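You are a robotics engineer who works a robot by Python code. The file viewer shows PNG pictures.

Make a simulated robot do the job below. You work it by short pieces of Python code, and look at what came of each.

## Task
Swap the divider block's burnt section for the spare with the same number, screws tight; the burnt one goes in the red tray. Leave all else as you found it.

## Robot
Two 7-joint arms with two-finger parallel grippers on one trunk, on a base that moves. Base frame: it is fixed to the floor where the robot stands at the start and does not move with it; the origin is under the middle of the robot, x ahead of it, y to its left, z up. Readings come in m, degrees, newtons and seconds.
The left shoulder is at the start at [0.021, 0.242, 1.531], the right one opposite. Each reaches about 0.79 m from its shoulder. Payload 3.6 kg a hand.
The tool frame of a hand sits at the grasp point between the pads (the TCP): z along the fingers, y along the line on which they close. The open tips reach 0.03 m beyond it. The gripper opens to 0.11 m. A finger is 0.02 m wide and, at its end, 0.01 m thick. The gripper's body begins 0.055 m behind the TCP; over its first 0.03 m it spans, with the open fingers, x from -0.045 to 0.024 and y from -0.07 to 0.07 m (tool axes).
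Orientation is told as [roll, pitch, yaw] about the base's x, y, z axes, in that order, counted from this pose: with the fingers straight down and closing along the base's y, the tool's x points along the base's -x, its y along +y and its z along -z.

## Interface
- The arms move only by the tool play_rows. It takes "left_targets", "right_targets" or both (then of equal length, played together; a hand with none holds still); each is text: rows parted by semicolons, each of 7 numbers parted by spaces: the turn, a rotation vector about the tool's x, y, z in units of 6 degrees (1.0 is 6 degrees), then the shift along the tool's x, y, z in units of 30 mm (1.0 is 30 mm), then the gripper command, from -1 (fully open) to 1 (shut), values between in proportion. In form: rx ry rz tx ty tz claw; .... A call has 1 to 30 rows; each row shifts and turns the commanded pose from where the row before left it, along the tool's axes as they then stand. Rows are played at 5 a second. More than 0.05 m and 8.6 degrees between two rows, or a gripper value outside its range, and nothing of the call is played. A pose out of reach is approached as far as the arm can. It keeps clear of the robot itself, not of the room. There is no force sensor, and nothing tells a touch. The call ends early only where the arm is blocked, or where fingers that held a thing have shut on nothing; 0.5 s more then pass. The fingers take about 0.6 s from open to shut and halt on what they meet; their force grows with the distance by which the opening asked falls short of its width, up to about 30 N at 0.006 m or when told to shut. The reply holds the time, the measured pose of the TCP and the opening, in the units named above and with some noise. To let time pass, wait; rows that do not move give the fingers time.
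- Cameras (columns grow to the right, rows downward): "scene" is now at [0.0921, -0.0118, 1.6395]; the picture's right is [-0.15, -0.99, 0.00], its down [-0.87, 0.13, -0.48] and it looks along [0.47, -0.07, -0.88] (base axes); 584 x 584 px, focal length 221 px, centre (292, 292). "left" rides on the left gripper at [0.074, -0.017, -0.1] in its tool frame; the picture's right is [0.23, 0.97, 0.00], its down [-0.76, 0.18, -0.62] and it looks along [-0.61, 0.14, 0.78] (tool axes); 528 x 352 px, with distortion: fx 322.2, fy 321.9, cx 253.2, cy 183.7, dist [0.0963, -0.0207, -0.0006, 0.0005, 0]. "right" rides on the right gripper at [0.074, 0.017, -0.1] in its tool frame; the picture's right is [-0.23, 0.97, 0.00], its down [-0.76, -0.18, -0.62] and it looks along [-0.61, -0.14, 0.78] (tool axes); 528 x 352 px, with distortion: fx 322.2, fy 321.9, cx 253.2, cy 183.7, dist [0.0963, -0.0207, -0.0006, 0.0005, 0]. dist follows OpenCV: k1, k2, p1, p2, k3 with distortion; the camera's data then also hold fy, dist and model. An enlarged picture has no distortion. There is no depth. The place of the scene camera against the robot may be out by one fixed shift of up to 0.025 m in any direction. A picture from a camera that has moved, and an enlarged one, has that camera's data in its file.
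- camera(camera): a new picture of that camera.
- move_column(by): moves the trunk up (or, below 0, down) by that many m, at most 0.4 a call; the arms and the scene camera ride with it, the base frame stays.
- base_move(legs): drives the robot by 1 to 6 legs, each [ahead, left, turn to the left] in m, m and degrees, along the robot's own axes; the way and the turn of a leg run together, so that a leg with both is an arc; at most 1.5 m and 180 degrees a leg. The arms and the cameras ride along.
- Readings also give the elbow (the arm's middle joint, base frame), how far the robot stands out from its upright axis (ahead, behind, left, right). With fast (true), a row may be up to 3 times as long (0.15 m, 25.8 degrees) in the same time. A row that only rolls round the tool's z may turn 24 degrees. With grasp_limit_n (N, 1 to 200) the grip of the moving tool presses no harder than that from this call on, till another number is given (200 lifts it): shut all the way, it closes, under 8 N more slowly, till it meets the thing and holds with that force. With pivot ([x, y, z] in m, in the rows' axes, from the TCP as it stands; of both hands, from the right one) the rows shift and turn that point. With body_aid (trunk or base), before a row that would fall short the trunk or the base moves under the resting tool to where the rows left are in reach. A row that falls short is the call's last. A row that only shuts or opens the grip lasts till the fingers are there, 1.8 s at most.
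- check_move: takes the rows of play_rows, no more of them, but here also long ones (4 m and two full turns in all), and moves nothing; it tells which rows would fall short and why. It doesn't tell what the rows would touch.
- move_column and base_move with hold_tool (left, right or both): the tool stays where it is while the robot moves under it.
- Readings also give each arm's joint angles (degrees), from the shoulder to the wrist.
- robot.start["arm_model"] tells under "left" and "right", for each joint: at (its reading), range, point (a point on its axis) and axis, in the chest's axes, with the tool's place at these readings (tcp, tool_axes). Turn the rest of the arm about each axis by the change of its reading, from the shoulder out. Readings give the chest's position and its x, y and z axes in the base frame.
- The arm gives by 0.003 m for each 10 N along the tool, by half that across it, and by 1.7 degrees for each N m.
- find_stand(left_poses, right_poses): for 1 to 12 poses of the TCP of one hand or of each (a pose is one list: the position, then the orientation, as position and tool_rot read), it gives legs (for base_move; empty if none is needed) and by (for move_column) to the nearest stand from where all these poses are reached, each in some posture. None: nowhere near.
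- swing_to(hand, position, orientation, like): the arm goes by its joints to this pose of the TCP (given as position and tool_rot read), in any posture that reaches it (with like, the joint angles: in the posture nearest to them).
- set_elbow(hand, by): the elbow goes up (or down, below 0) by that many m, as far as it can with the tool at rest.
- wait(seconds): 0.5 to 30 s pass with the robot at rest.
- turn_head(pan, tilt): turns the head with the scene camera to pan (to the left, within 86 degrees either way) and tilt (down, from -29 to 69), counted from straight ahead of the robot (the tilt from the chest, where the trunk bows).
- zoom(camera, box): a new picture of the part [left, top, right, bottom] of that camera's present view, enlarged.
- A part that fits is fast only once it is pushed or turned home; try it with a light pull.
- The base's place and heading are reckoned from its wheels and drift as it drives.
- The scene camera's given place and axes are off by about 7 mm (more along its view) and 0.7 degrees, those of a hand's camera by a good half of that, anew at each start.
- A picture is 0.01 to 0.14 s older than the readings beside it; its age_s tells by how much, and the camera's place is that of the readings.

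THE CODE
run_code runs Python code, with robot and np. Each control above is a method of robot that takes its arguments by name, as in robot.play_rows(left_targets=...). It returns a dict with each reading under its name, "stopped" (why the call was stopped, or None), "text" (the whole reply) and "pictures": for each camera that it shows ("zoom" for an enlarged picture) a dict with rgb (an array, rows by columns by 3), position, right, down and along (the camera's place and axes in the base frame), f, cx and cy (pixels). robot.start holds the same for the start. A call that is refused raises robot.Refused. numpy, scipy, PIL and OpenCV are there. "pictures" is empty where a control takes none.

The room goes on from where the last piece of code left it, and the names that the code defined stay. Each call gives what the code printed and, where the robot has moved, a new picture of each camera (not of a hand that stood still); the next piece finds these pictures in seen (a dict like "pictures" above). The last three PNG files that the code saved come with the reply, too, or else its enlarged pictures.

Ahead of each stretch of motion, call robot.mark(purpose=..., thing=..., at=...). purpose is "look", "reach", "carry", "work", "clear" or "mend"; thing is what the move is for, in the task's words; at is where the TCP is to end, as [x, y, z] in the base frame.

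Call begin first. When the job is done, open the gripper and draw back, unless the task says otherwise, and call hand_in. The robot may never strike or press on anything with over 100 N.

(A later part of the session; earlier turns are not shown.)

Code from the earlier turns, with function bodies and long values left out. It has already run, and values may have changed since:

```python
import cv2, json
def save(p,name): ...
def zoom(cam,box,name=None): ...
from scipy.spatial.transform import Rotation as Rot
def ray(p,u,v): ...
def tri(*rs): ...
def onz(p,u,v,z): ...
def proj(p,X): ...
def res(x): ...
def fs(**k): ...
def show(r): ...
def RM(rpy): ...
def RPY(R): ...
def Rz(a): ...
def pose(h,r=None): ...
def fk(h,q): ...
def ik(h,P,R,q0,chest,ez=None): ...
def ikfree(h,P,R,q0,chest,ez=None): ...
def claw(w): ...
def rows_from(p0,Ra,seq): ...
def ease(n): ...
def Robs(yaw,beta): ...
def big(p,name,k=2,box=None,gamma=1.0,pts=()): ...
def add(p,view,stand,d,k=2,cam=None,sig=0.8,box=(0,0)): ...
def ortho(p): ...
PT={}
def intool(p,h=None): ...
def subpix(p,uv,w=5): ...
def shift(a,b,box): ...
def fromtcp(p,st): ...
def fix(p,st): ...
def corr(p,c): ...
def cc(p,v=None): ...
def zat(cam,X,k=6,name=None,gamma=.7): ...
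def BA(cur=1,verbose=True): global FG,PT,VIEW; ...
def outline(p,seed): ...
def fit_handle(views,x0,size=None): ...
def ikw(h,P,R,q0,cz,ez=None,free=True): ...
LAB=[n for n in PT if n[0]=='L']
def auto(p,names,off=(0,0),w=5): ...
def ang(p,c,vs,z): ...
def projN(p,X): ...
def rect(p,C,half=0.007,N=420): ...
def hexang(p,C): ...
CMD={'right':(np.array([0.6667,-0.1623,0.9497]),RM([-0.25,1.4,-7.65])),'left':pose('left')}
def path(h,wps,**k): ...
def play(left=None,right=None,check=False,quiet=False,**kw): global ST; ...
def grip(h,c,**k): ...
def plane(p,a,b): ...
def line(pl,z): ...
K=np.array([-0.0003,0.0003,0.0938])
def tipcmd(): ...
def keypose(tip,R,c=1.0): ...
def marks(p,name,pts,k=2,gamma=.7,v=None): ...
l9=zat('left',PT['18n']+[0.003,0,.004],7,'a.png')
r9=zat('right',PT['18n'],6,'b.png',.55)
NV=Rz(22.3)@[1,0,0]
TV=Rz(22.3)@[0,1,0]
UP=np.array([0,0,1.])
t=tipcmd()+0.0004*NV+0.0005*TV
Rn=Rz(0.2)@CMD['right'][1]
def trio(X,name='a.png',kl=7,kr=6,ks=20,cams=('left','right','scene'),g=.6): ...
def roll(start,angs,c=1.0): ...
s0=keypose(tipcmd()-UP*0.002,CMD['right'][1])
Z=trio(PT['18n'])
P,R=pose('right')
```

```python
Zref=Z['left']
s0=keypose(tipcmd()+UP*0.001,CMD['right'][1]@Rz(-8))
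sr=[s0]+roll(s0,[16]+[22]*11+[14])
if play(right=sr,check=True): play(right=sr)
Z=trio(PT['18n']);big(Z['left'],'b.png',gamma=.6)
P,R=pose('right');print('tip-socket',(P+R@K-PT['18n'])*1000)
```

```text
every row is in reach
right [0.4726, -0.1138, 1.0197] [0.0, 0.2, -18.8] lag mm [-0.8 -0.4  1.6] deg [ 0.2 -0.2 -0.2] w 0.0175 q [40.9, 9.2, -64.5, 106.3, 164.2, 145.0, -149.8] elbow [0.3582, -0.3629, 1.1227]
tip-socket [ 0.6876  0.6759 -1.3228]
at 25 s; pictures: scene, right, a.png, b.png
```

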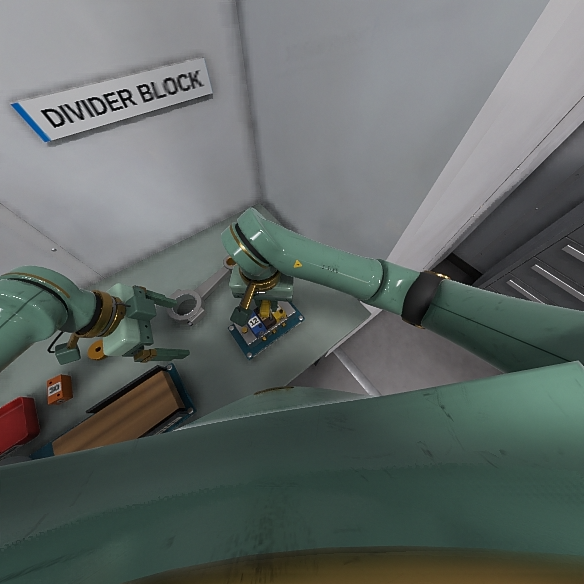

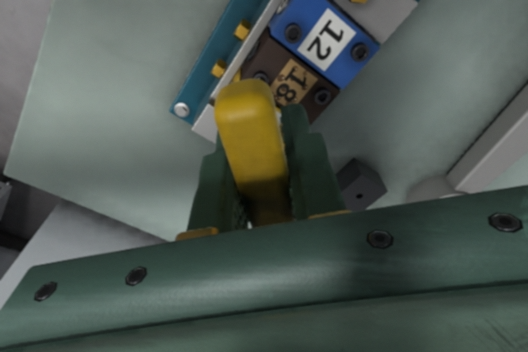

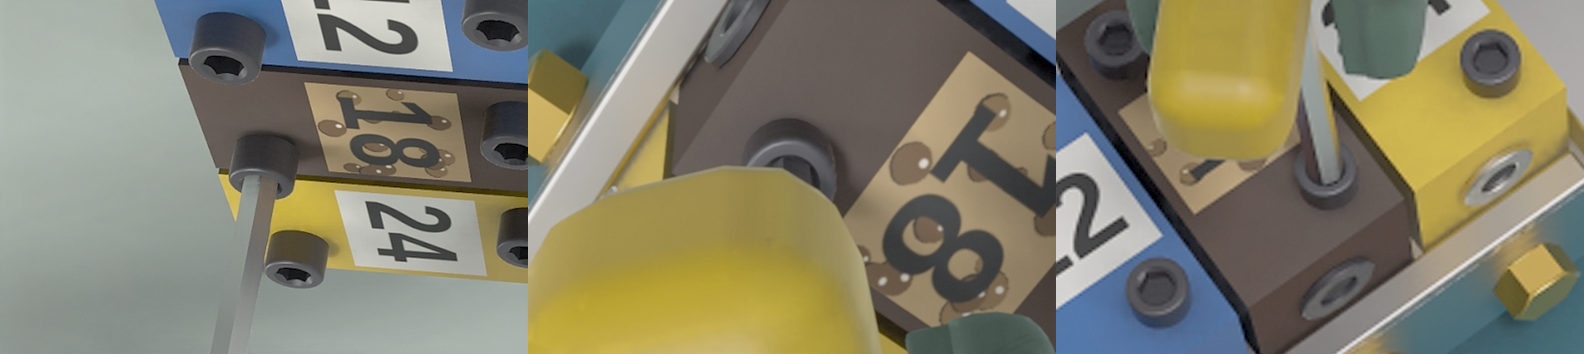

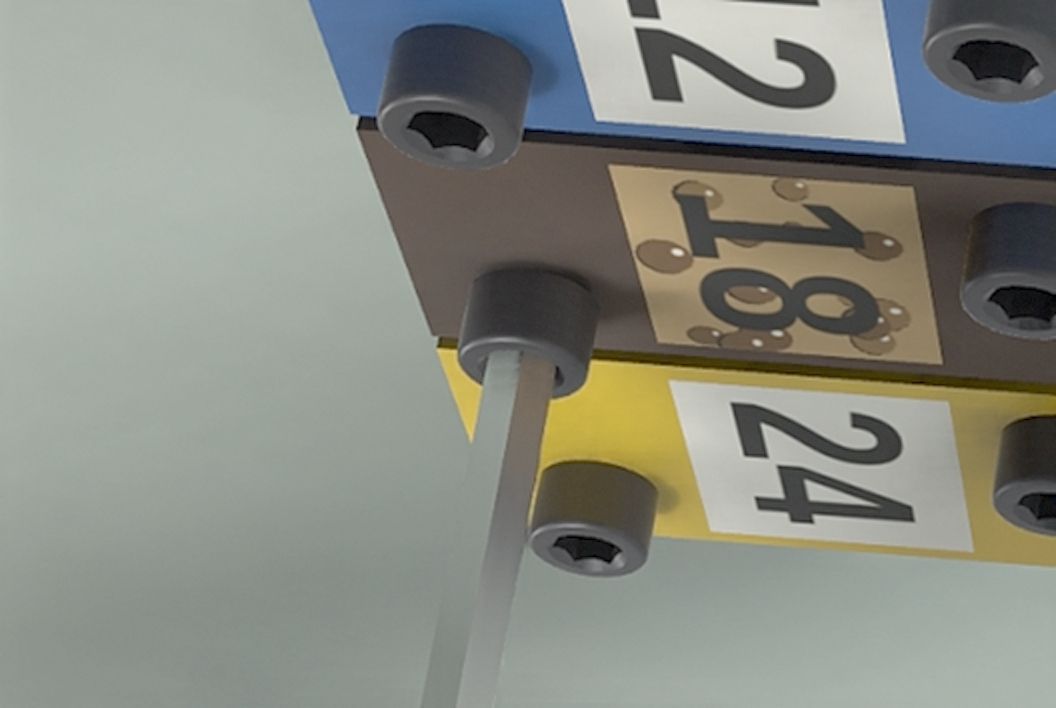

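```python
def reg(p,names=None,w=6,tol=2.0,show=False):
    # turn the camera slightly so that the label corners fall where they are seen
    q=cc(p);H,W=p['rgb'].shape[:2];names=names or LAB
    X=np.array([PT[n] for n in names]);g=projN(q,X);ok=(g[:,0]>14)&(g[:,0]<W-14)&(g[:,1]>14)&(g[:,1]<H-14);X=X[ok];g=g[ok]
    best=None
    for dx in (-10,-5,0,5,10):
        for dy in (-10,-5,0,5,10):
            g0=np.clip(g+[dx,dy],2,[W-2,H-2]);c=subpix(p,g0,w);d=(c-g)[np.linalg.norm(c-g0,axis=1)>1e-3]
            for di in d:
                inl=np.linalg.norm(d-di,axis=1)<tol
                sc=inl.sum()-0.01*np.linalg.norm(di)
                if best is None or sc>best[0]: best=(sc,d[inl].mean(0),inl.sum())
    q['cx']+=best[1][0];q['cy']+=best[1][1];q['reg']=(best[1].round(1),int(best[2]),len(g))
    if show: print('reg',p['cam'],q['reg'])
    return q
def samp(p,X,img=None):
    uv=(projN(p,X)-.5).astype(np.float32);g=p['rgb'].mean(2).astype(np.float32) if img is None else img
    return cv2.remap(g,uv[...,0],uv[...,1],cv2.INTER_CUBIC)
def rise(p,n,lo=-0.001,hi=0.012):
    q=p if 'reg' in p else reg(p);C=PT[n];d=q['position']-C;a=np.arctan2(d[1],d[0])+np.radians(np.linspace(-60,60,41));h=np.arange(lo,hi,0.00002)
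    def arc(r,dz): return samp(q,np.stack([C[0]+r*np.cos(a)+0*h[:,None],C[1]+r*np.sin(a)+0*h[:,None],C[2]+dz+h[:,None]+0*a],-1))
    s=np.median(np.log(arc(.0047,-.0001)+5)-np.log(arc(.005,-.0008)+5),axis=1);s=np.convolve(s,np.ones(9)/9,'same')
    return round(float(h[np.argmax(s)]*1000),2)
print([rise(p,'18n',hi=.003) for p in (l9,Zref,Z['left'])],[rise(p,'12n',hi=.003) for p in (l9,Zref,Z['left'])])
def yaw(): return RPY(CMD['right'][1])[2]
def spread(total,m=23.5):
    n=1
    while np.diff(np.r_[0,ease(n)]).max()*abs(total)>m:n+=1
    return list(np.diff(np.r_[0,ease(n)])*total)
t=tipcmd();Rc_=CMD['right'][1]
up=[keypose(t+UP*0.003,Rc_@Rz(2)),keypose(t+UP*0.0058,Rc_@Rz(3))]
sr=up+roll(up[-1],spread(-301))
if play(right=sr,check=True): play(right=sr)
Z=trio(PT['18n']);big(Z['left'],'b.png',gamma=.6);big(Z['right'],'c.png',gamma=.5)
P,R=pose('right');print('tip-socket',(P+R@K-PT['18n'])*1000,rise(Z['left'],'18n',hi=.003))
```

```text
code36:23: RuntimeWarning: invalid value encountered in log
  s=np.median(np.log(arc(.0047,-.0001)+5)-np.log(arc(.005,-.0008)+5),axis=1);s=np.convolve(s,np.ones(9)/9,'same')
[1.92, 0.6, 1.36] [0.48, 0.44, 0.42]
every row is in reach
right [0.4742, -0.114, 1.0213] [0.1, 0.4, 37.7] lag mm [ 0.8 -0.7 -2.6] deg [-0.1  0.   0.3] w 0.0175 q [32.7, 4.1, -55.4, 106.4, 135.8, 165.2, 127.1] elbow [0.3265, -0.3369, 1.0994]
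tip-socket [1.6525 0.333  0.2786] 1.34
at 29 s; pictures: scene, right, a.png, b.png, c.png
```

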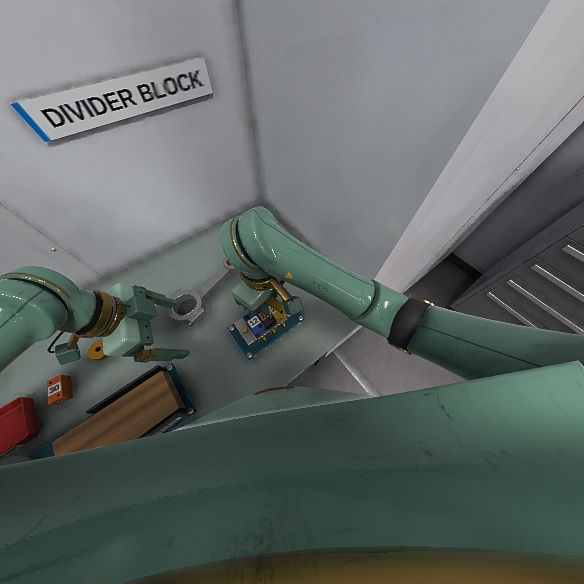

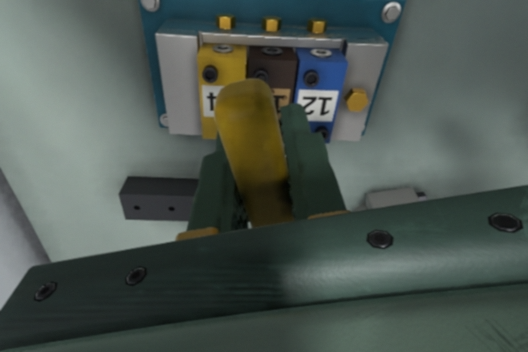

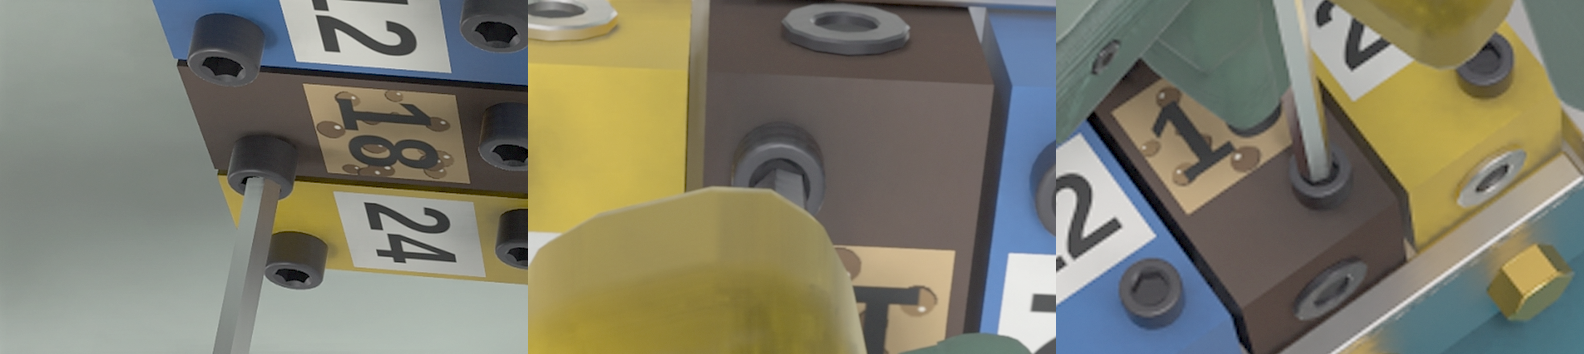

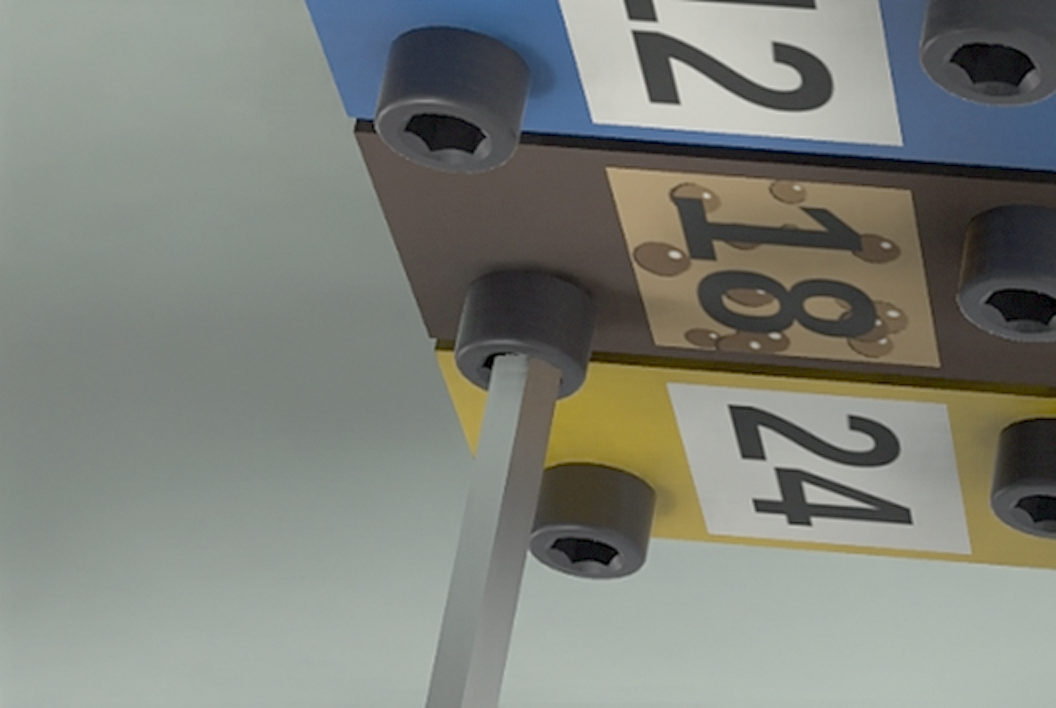

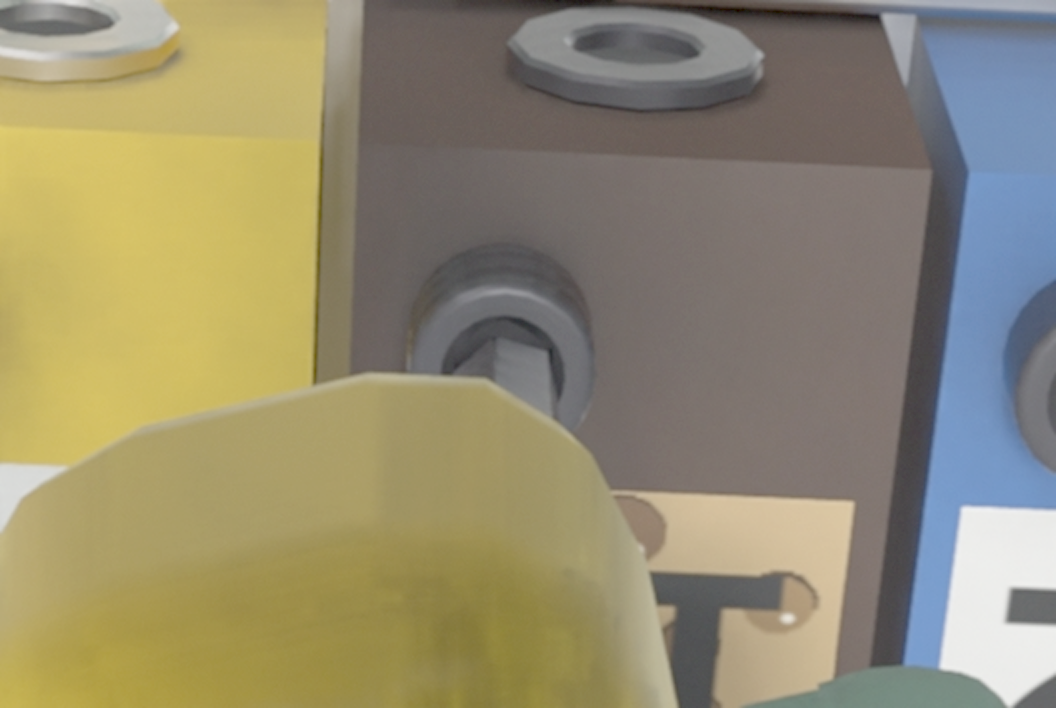

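```python
def avgz(cam,X,k,n=4):
    zs=[zat(cam,X,k) for i in range(n)];z=zs[0];z['rgb']=np.mean([q['rgb'] for q in zs],0).round().astype(np.uint8);return z
def stretch(im,top=110,g=.75): return (255*np.clip(im/top,0,1)**g).astype(np.uint8)
a=avgz('right',PT['18n'],14);b=avgz('left',PT['18n'],14);c=avgz('scene',PT['18n'],45)
save(np.hstack([stretch(a['rgb'][:340]),stretch(b['rgb'][:340]),stretch(c['rgb'][120:460])]),'a.png')
```

```text
at 29 s; pictures: a.png
```

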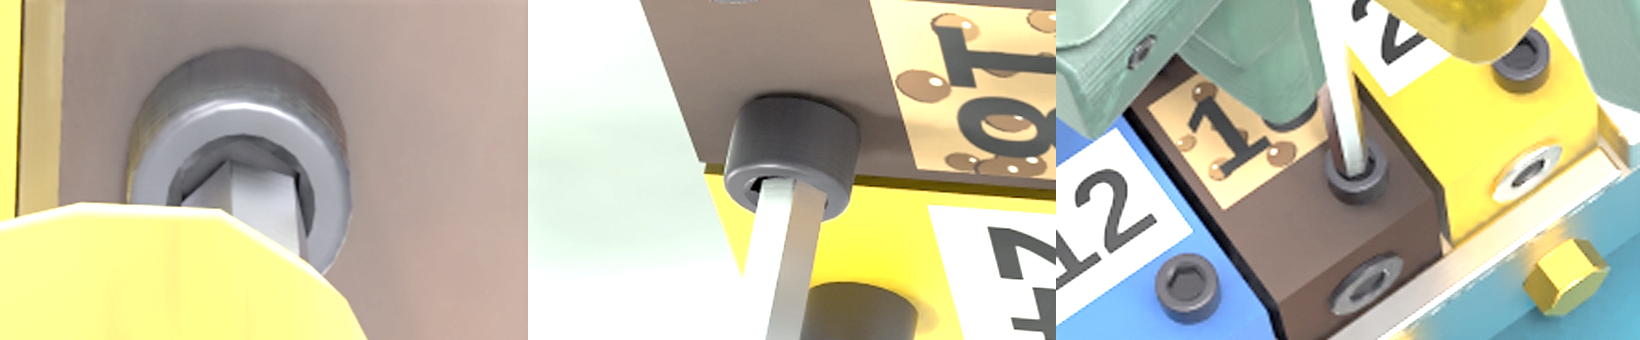

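```python
import warnings;warnings.filterwarnings('ignore')
def status(n,hi=.008,lo=-.001,pics=True):
    global Z
    Z=trio(PT[n]+UP*0.002)
    P,R=pose('right');h=rise(Z['left'],n,lo=lo,hi=hi);print('tip-socket0',((P+R@K-PT[n])*1000).round(1),'head rise',round(h-0.48,2),'cmd tip',((tipcmd()-PT[n])*1000).round(1),'yaw',round(yaw(),1));return h-0.48
t=tipcmd()-0.0003*NV;Rc_=CMD['right'][1]
dn=[keypose(t-UP*d,Rc_) for d in (0.002,0.004,0.0055)]
sr=dn+roll(dn[-1],spread(318))
if play(right=sr,check=True): play(right=sr)
status('18n',.003)
```

```text
every row is in reach
right [0.4721, -0.114, 1.0192] [0.4, 0.1, -4.5] lag mm [-1.  -0.5  0.8] deg [ 0.5 -0.3  0.1] w 0.0175 q [41.0, 9.5, -64.8, 106.6, 165.0, 144.3, -163.2] elbow [0.3573, -0.3656, 1.1277]
tip-socket0 [ 0.3  1.1 -1.8] head rise 1.6 cmd tip [ 0.8  0.8 -2.6] yaw -4.6
at 33 s; pictures: scene, right, a.png
```

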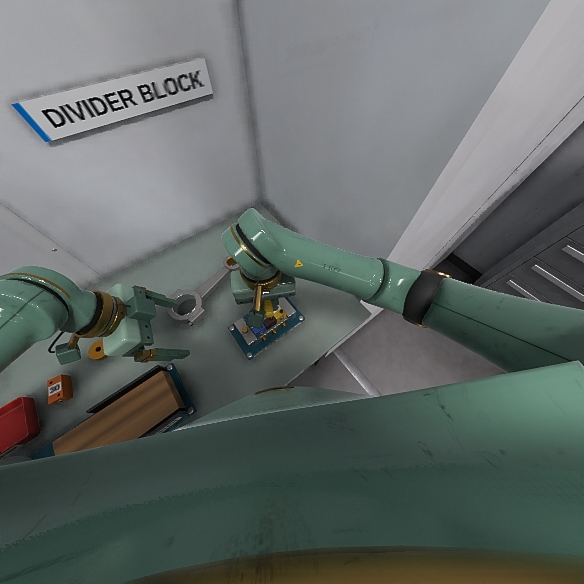

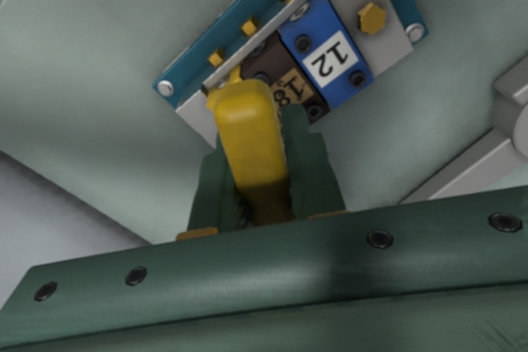

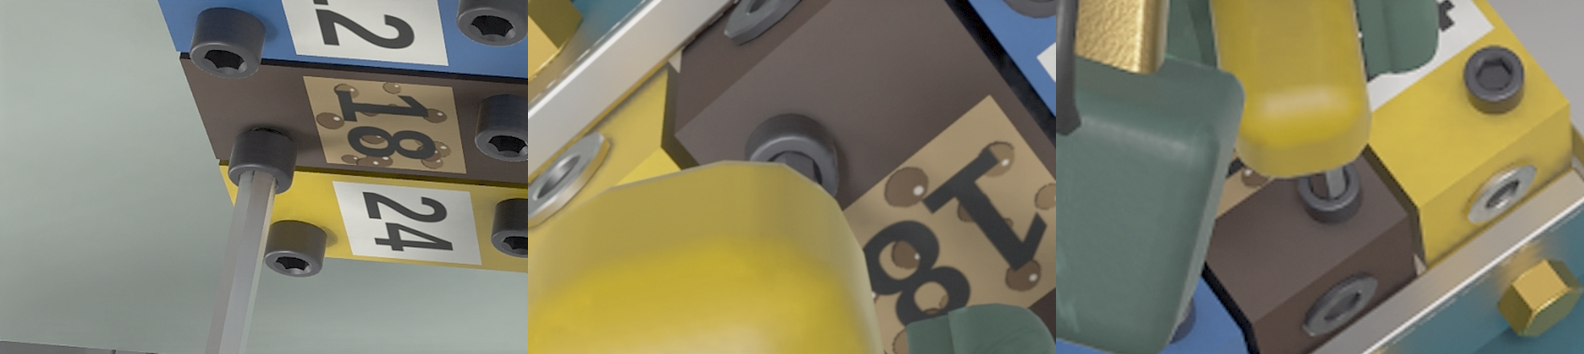

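```python
hb=zoom('right',[200,65,310,138]);hb['cam']='right'
def rewind(lift=0.0085,back=-304,first=3):
    t=tipcmd();Rc_=CMD['right'][1];s=-np.sign(back)
    up=[keypose(t+UP*lift*0.45,Rc_@Rz(s*first*.7)),keypose(t+UP*lift*0.9,Rc_@Rz(s*first)),keypose(t+UP*lift,Rc_@Rz(s*first))]
    sr=up+roll(up[-1],spread(back+s*first))
    if play(right=sr,check=True): play(right=sr)
rewind();status('18n',.003)
big(Z['left'],'b.png',gamma=.6)
q=intool(r9);print('handle corner then',ray(q,386/2,347/2)[1])
big(hb,'c.png',2,gamma=.5,pts=[proj(intool(hb),ray(q,u/2,v/2)[0]+0.1*ray(q,u/2,v/2)[1]) for u,v in ((386,347),(504,352),(160,402),(515,313),(570,330))])
```

```text
every row is in reach
right [0.473, -0.114, 1.0244] [0.3, 0.1, 51.5] lag mm [-0.1 -0.6 -2.5] deg [ 0.2 -0.1  0.1] w 0.0175 q [33.4, 4.5, -55.8, 106.9, 137.2, 164.8, 114.6] elbow [0.3279, -0.3384, 1.0984]
tip-socket0 [0.5 0.8 3.4] head rise 1.68 cmd tip [0.5 1.  5.9] yaw 51.4
handle corner then [-0.3401 -0.0936  0.9357]
at 37 s; pictures: scene, right, a.png, b.png, c.png
```

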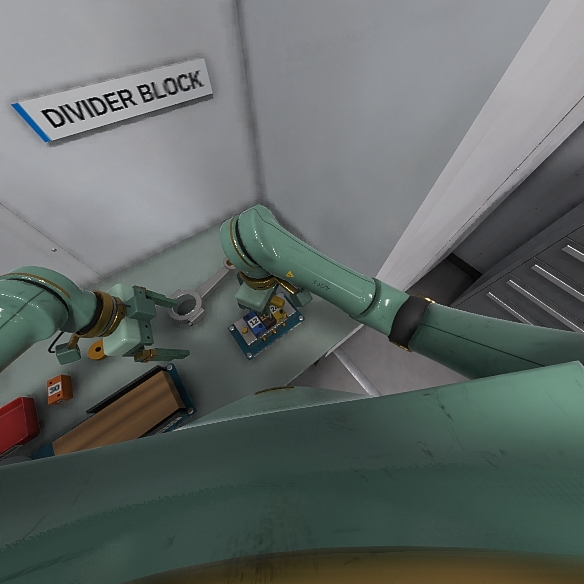

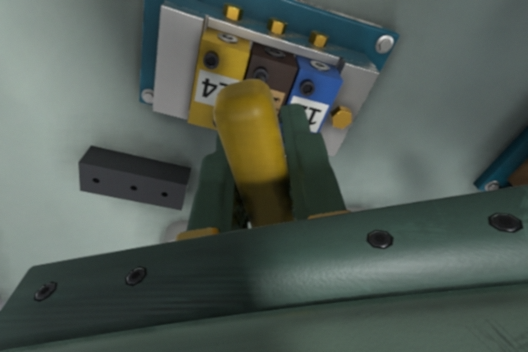

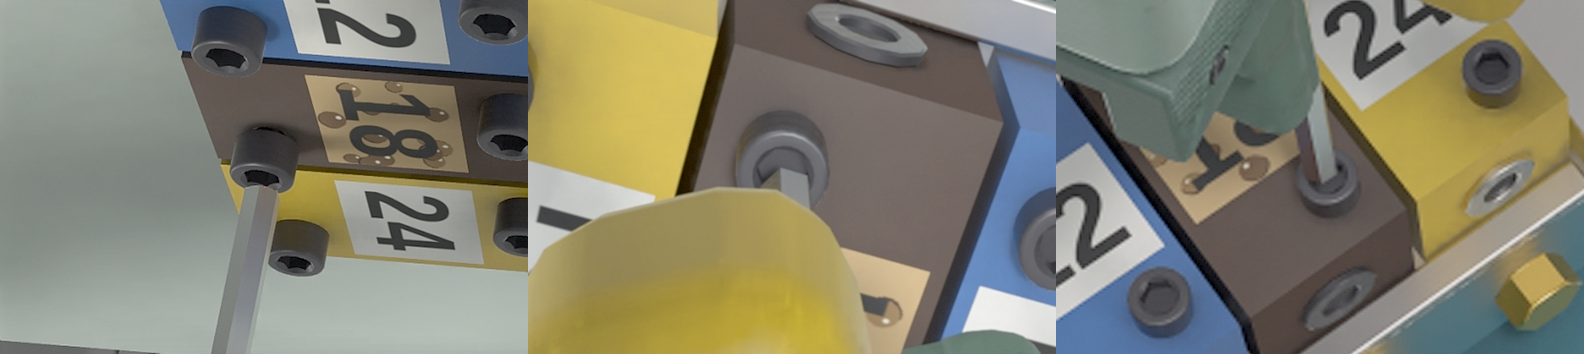

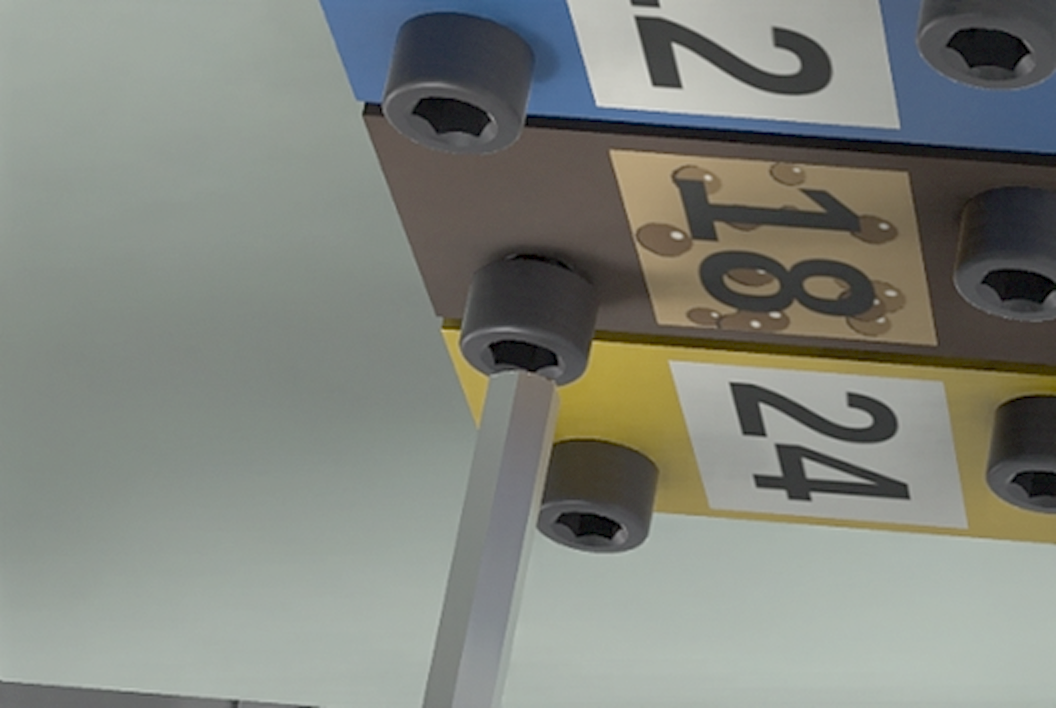

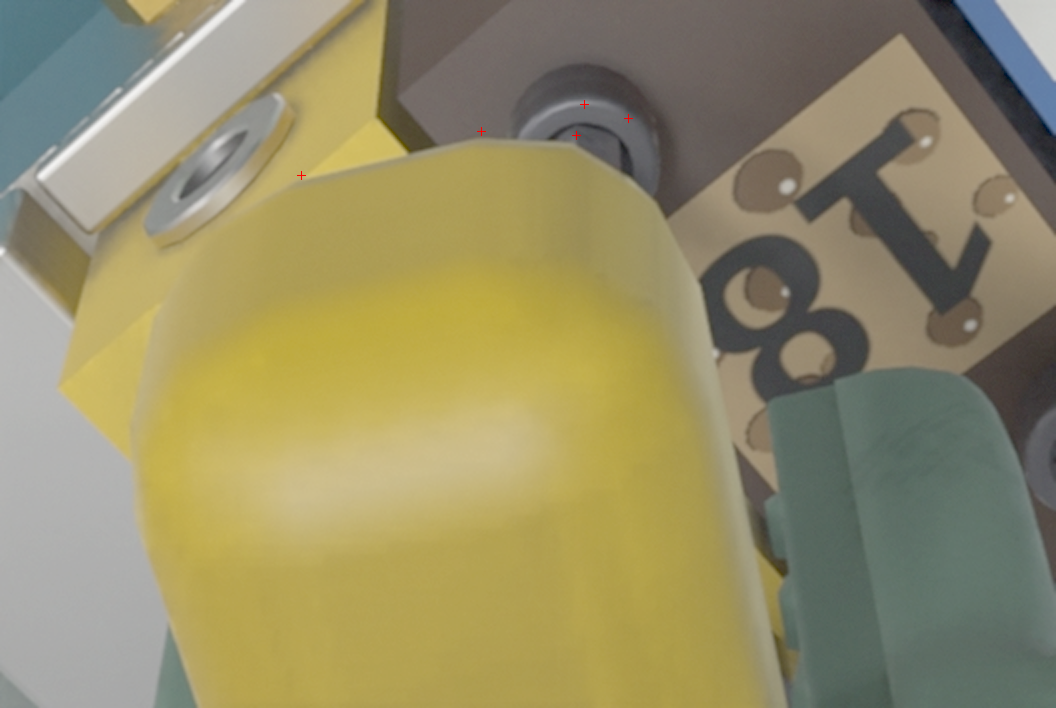

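```python
def stroke(n,zc,turn,shift=(0,0),follow=0.0):
    t=tipcmd()+shift[0]*NV*1e-3+shift[1]*TV*1e-3;Rc_=CMD['right'][1];d=t[2]-(PT[n][2]+zc*1e-3)
    dn=[keypose(t-UP*d*u,Rc_) for u in (0.25,0.65,1)]
    sr=dn+roll(dn[-1],spread(turn))
    if play(right=sr,check=True): return play(right=sr)
stroke('18n',-1.2,304,(-0.1,0));status('18n',.004,.001)
```

```text
every row is in reach
right [0.4721, -0.1129, 1.0237] [0.0, 0.4, -4.8] lag mm [-0.9  0.6  3.9] deg [ 0.1  0.  -0.2] w 0.0175 q [41.7, 9.2, -64.9, 106.4, 164.5, 145.8, -163.7] elbow [0.3601, -0.3672, 1.1299]
tip-socket0 [-0.2  1.6  2.7] head rise 2.4 cmd tip [ 0.7  0.8 -1.2] yaw -4.6
at 41 s; pictures: scene, right, a.png
```

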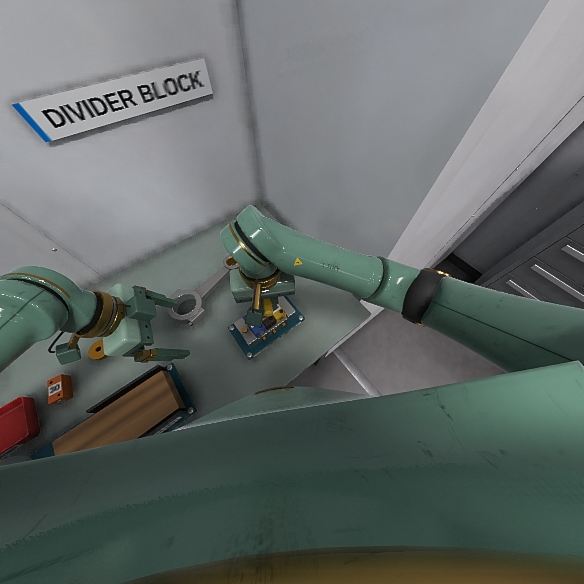

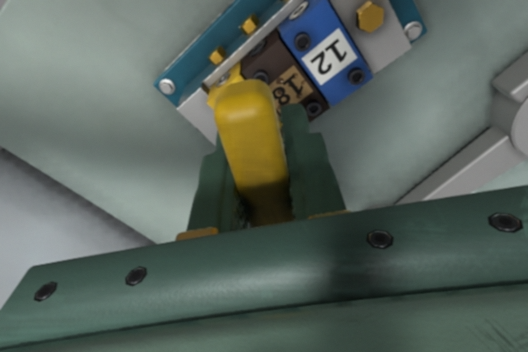

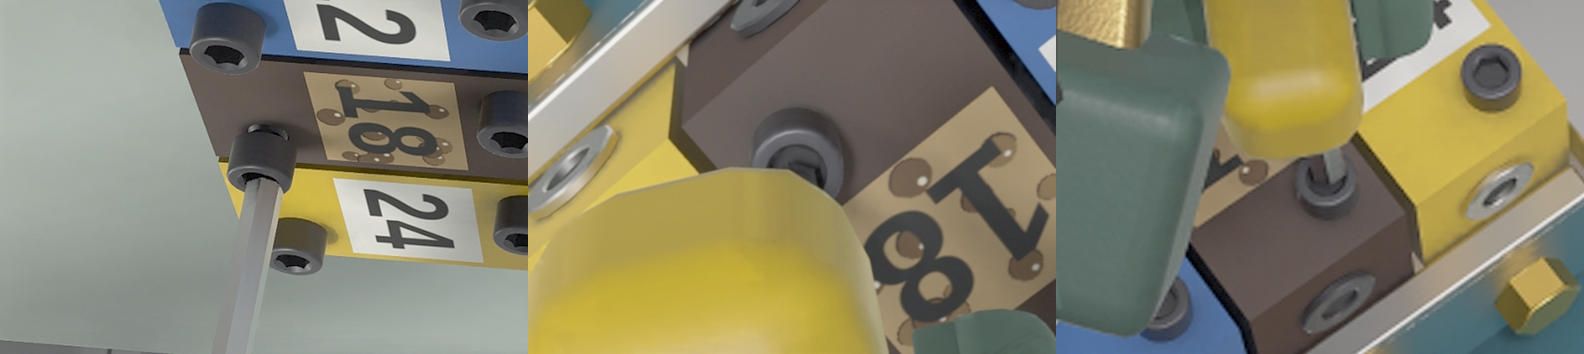

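```python
a=avgz('right',PT['18n']+UP*.002,12);b=avgz('left',PT['18n']+UP*.002,12);c=avgz('scene',PT['18n']+UP*.002,20)
big(a,'a.png',2,gamma=.5);big(b,'b.png',2,gamma=.6);big(c,'c.png',4,box=(200,200,384,384),gamma=.6)
```

```text
at 41 s; pictures: a.png, b.png, c.png
```

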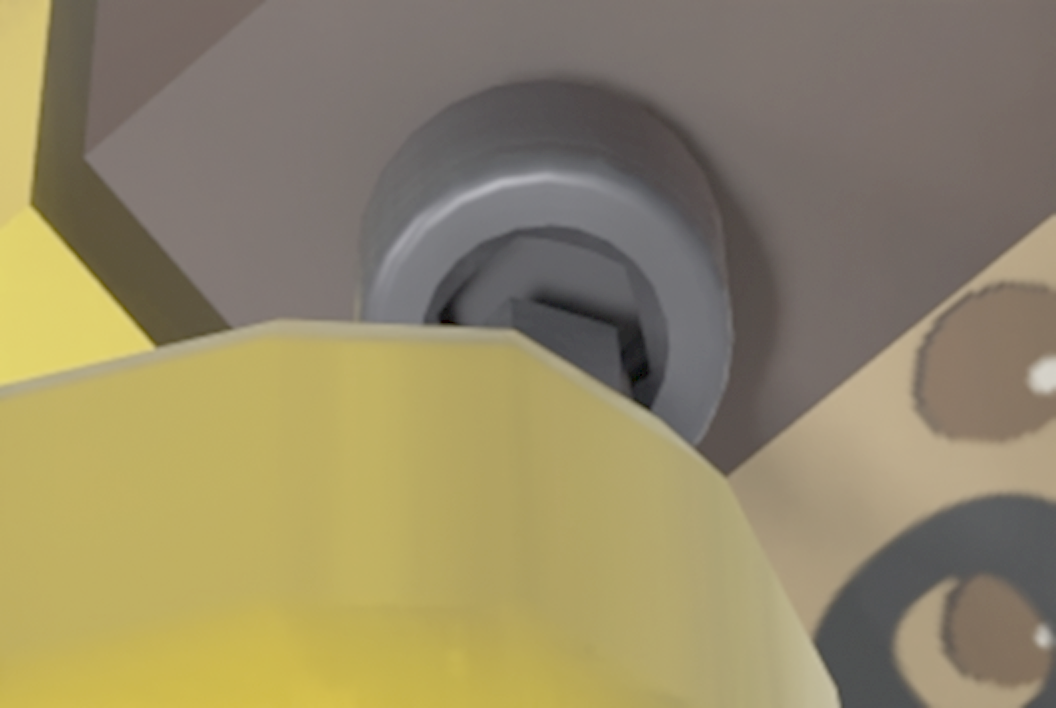

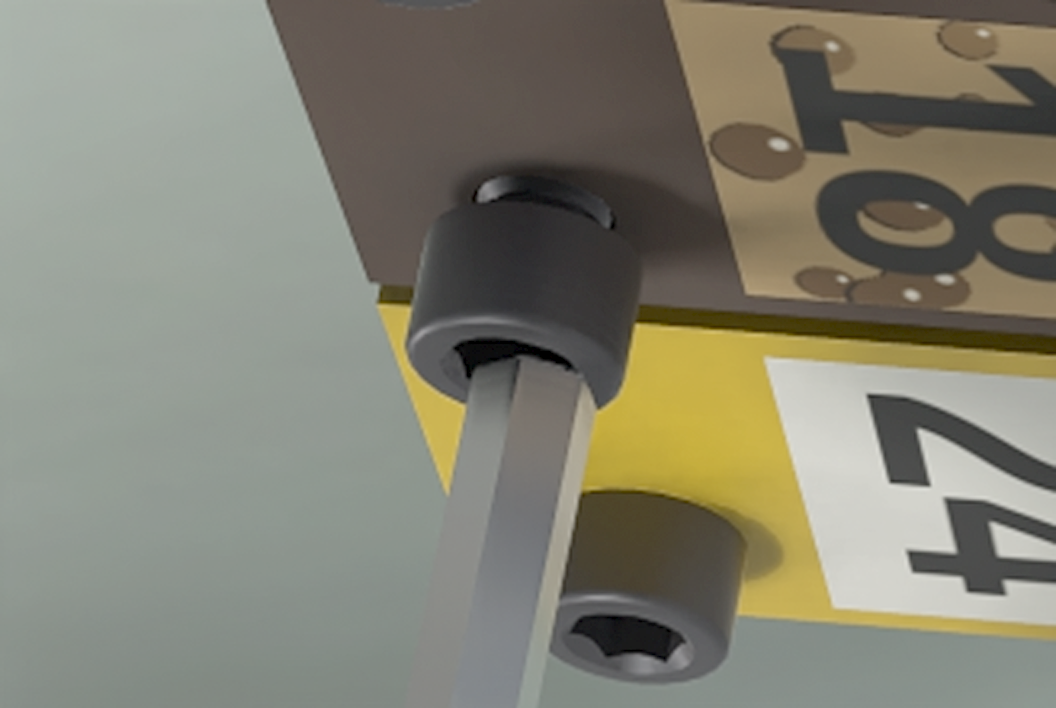

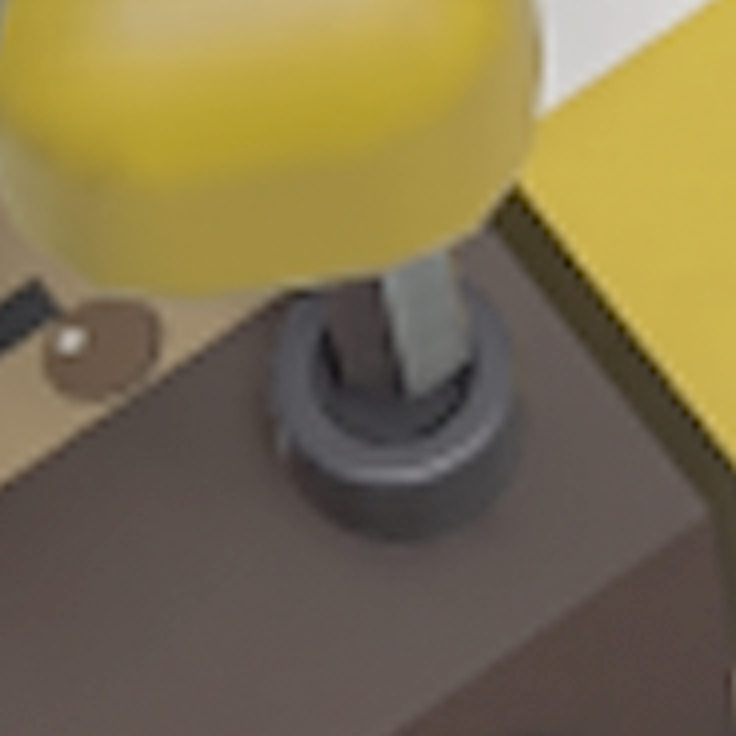

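```python
def view(cam,X,k):
    w=reg(zat(cam,(PT['18n']+PT['18f'])/2,{'left':4,'right':2.8,'scene':8}[cam]),names=[n for n in LAB if n[1:3] in USE]);z=cc(zat(cam,X,k))
    z['cx']+=w['reg'][0][0]*z['f']/w['f'];z['cy']+=w['reg'][0][1]*z['f']/w['f'];z['reg']=w['reg'];return z
USE=['12','18','24']
def grads(p):
    if 'gx' not in p:
        g=cv2.GaussianBlur(np.log(p['rgb'].astype(np.float32)+12),(0,0),1.0);p['gx']=cv2.Sobel(g,-1,1,0)/8;p['gy']=cv2.Sobel(g,-1,0,1)/8
    return p['gx'],p['gy']
def edge_score(p,segs,offs,cap=0.05):
    # segs (S,2,3), offs (N,3): mean colour gradient across each shifted segment
    gx,gy=grads(p);u=np.linspace(.15,.85,5);X=segs[:,0,None]+(segs[:,1]-segs[:,0])[:,None]*u[None,:,None]
    d=projN(p,segs[:,1])-projN(p,segs[:,0]);L=np.linalg.norm(d,axis=1);nx,ny=d[:,1]/L,-d[:,0]/L
    uv=(projN(p,X.reshape(1,-1,3)+offs[:,None])-.5).astype(np.float32)
    a=cv2.remap(gx,uv[...,0],uv[...,1],cv2.INTER_LINEAR).reshape(len(offs),-1,5,3).mean(2);b=cv2.remap(gy,uv[...,0],uv[...,1],cv2.INTER_LINEAR).reshape(len(offs),-1,5,3).mean(2)
    g=np.linalg.norm(a*nx[None,:,None]+b*ny[None,:,None],axis=2);return np.sqrt(g/cap+.05).sum(1)
def keysegs(p,tip,R,L=0.018):
    V=np.array([tip+R@(0.00286*np.array([np.cos(a),np.sin(a),0])) for a in np.radians(np.arange(0,360,60))]);ax=-R[:,2]
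    vis=[((V[i]+V[(i+1)%6])/2-tip)@(p['position']-V[i])>0 for i in range(6)]
    zs=np.arange(0.001,L,0.003)
    return np.array([[V[i]+ax*z,V[i]+ax*(z+.003)] for i in range(6) if vis[i] or vis[i-1] for z in zs]),np.array([[V[i],V[(i+1)%6]] for i in range(6) if vis[i]])
def grid(rx,ry,rz,st): return np.stack(np.meshgrid(*[np.arange(-r,r+1e-9,st) for r in (rx,ry,rz)],indexing='ij'),-1).reshape(-1,3)
def findtip(n,h,name='a.png',zr=0.0012):
    global V3
    C=(PT[n] if isinstance(n,str) else n)+UP*h*1e-3;P,R=pose('right');t=P+R@K
    V3={c:view(c,C+UP*.003,k) for c,k in (('left',7),('right',8),('scene',20))}
    o=grid(.0024,.0024,0,.0001);t=t+o[np.argmax(sum(edge_score(V3[c],keysegs(V3[c],t,R)[0],o) for c in ('left','scene')))]
    o=grid(0,0,zr,.00005);t=t+o[np.argmax(sum(w*edge_score(V3[c],keysegs(V3[c],t,R)[1],o) for c,w in (('left',1),('scene',1),('right',1))))]
    ims=[]
    for c,p in V3.items():
        u,v=projN(p,t);hw={'left':90,'right':100,'scene':70}[c];x0,y0=max(int(u-hw),0),max(int(v-hw),0);k=200/hw
        im=big(p,None,k,box=(x0,y0,x0+2*hw,y0+2*hw),gamma=.55);im=np.ascontiguousarray(np.pad(im,((0,400),(0,400),(0,0)))[:400,:400])
        a,b=keysegs(p,t,R,0.009)
        for X in list(a[:,1])+list(b.reshape(-1,3)): cv2.circle(im,tuple(((projN(p,X)-[x0,y0])*k).round().astype(int).tolist()),1,(255,0,0),-1)
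        for an in np.radians(np.arange(0,360,20)): cv2.circle(im,tuple(((projN(p,C+.005*np.array([np.cos(an),np.sin(an),0]))-[x0,y0])*k).round().astype(int).tolist()),1,(0,255,0),-1)
        ims.append(im)
    if name: save(np.hstack(ims),name)
    print('tip-mouth seen',((t-C)*1000).round(2),'by reading',((P+R@K-C)*1000).round(1),'in tool',(R.T@(t-P)*1000).round(1),[V3[c]['reg'][1] for c in V3]);return t-C
K=np.array([-0.0003,0.0003,0.0932])
e=findtip('18n',2.5)
```

```text
tip-mouth seen [0.89 2.31 1.88] by reading [-0.2  1.6  0.8] in tool [-1.3  1.1 92.1] [7, 6, 5]
at 41 s; pictures: a.png
```

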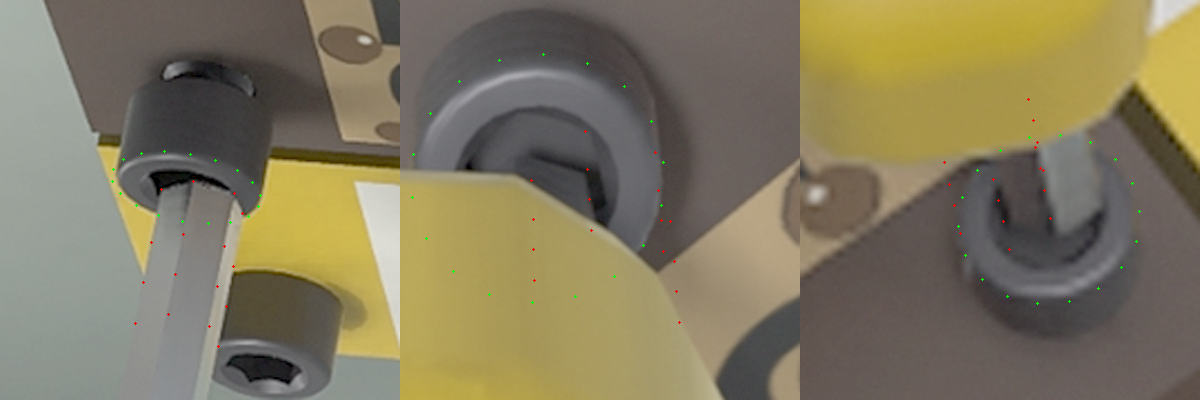

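```python
def headsegs(p,C):
    d=p['position']-C;a0=np.arctan2(d[1],d[0]);ring=lambda r,dz,A:np.array([[C+[r*np.cos(a),r*np.sin(a),dz],C+[r*np.cos(a+.3),r*np.sin(a+.3),dz]] for a in A])
    S=[ring(.0049,-.0002,a0+np.arange(0,6.2,.3)),ring(.005,-.0059,a0+np.arange(-1.5,1.3,.3))]
    if p['cam']=='left': S.append(np.array([[C+[.005*np.cos(a),.005*np.sin(a),z],C+[.005*np.cos(a),.005*np.sin(a),z-.0013]] for a in (a0+np.pi/2,a0-np.pi/2) for z in (-.0005,-.0018,-.0031,-.0044)]))
    return np.concatenate(S)
def findhead(V,C,r=.001,rz=.001):
    for o in (grid(r,r,rz,.0002),grid(.0002,.0002,.0002,.00004)):
        C=C+o[np.argmax(sum(edge_score(p,headsegs(p,C),o) for p in V.values()))]
    return C
def overlay(V,cen,red,green,name):
    ims=[]
    for c,p in V.items():
        u,v=projN(p,cen);hw=int(0.011*p['f']/np.linalg.norm(p['position']-cen));x0,y0=max(int(u-hw),0),max(int(v-hw),0);k=180/hw
        im=big(p,None,k,box=(x0,y0,x0+2*hw,y0+2*hw),gamma=.55);im=np.ascontiguousarray(np.pad(im,((0,400),(0,400),(0,0)))[:360,:360])
        for pts,col in ((red(p),(255,0,0)),(green(p),(0,255,0))):
            for X in pts: cv2.circle(im,tuple(((projN(p,X)-[x0,y0])*k-.5).round().astype(int).tolist()),1,col,-1)
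        ims.append(im)
    save(np.hstack(ims),name)
def findtip(n,h,name='a.png'):
    global V3,HC
    C=PT[n]+UP*h*1e-3;P,R=pose('right');t=P+R@K-[0,.0006,0]
    V3={c:view(c,C+UP*.003,k) for c,k in (('left',7),('right',8),('scene',20))}
    HC=C=findhead(V3,C)
    for o in (grid(.0021,.0021,.0021,.00015),grid(.0002,.0002,.0002,.00005)):
        sc=0
        for c,L,w1,w2 in (('left',.018,1,2),('scene',.012,1,2),('right',.004,1,2)):
            a,b=keysegs(V3[c],t,R,L);sc=sc+w1*edge_score(V3[c],a,o)+w2*edge_score(V3[c],b,o)
        t=t+o[np.argmax(sc-0.5*(o**2).sum(1)/.001**2)]
    if name: overlay(V3,(t+C)/2,lambda p:list(keysegs(p,t,R,.009)[0][:,1])+list(keysegs(p,t,R)[1].reshape(-1,3)),lambda p:headsegs(p,C)[:,0],name)
    print('head',((C-PT[n])*1000).round(2),'tip-mouth seen',((t-C)*1000).round(2),'by reading',((P+R@K-C)*1000).round(1),'cmd',((tipcmd()-C)*1000).round(1),[V3[c]['reg'][1] for c in V3]);return t-C
def rewind(n,zup,zhover,back=-304,first=3,shift=(0,0)):
    t=tipcmd();Rc_=CMD['right'][1];s=-np.sign(back);lift=PT[n][2]+zup*1e-3-t[2]
    up=[keypose(t+UP*lift*0.45,Rc_@Rz(s*first*.7)),keypose(t+UP*lift*0.9,Rc_@Rz(s*first)),keypose(t+UP*lift,Rc_@Rz(s*first))]
    sr=up+roll(up[-1],spread(back+s*first));t2=np.array([t[0]+shift[0]*1e-3,t[1]+shift[1]*1e-3,PT[n][2]+zhover*1e-3]);sr.append(keypose(t2,sr[-1][1]))
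    if play(right=sr,check=True): return play(right=sr)
rewind('18n',8,5.3,-302,1);e=findtip('18n',2.7)
```

```text
every row is in reach
right [0.473, -0.1139, 1.0252] [0.0, 0.1, 53.4] lag mm [-0.4 -0.3 -0.5] deg [ 0.  -0.3  0. ] w 0.0175 q [33.5, 4.5, -56.0, 106.9, 137.1, 164.8, 112.7] elbow [0.3315, -0.337, 1.1005]
head [0.16 0.12 2.62] tip-mouth seen [1.65 0.8  2.51] by reading [0.7 0.5 2.2] cmd [0.6 0.7 2.7] [6, 6, 7]
at 46 s; pictures: scene, right, a.png
```

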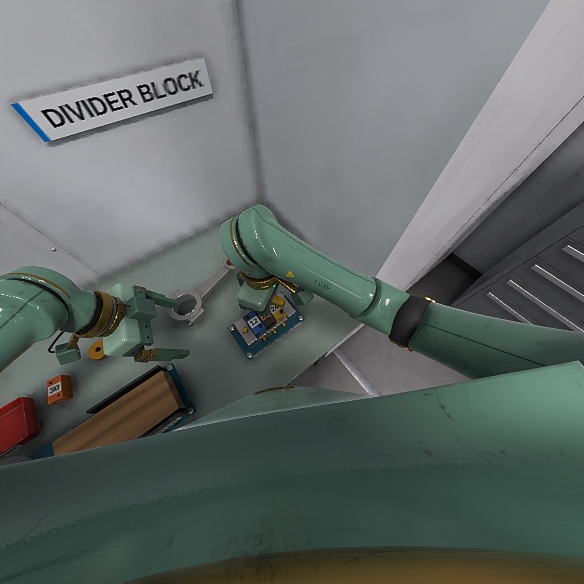

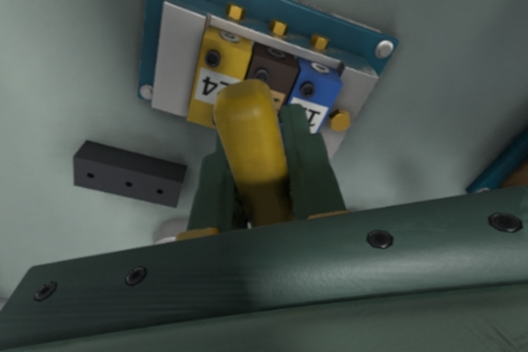

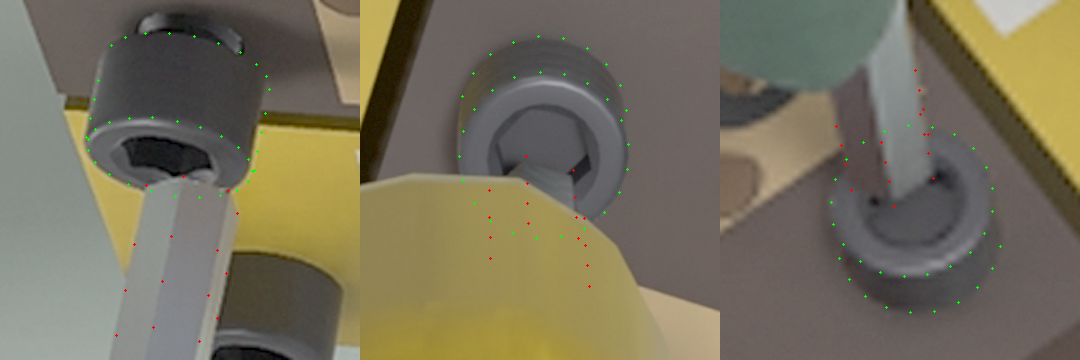

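```python
def tooltip(p,u,v,z=0.0932):
    o,d=ray(intool(p),u/2,v/2);return (o+d*(z-o[2])/d[2]-[.00286,0,0])*1000
print('first',tooltip(r9,515,313,.0938))
hb2=zoom('right',[240,60,290,93]);hb2['cam']='right';big(hb2,'a.png',2,gamma=.45)
lk=zat('left',(190,215),4,'b.png')
```

```text
first [-0.3374  0.0319 93.8   ]
at 46 s; pictures: a.png, b.png
```

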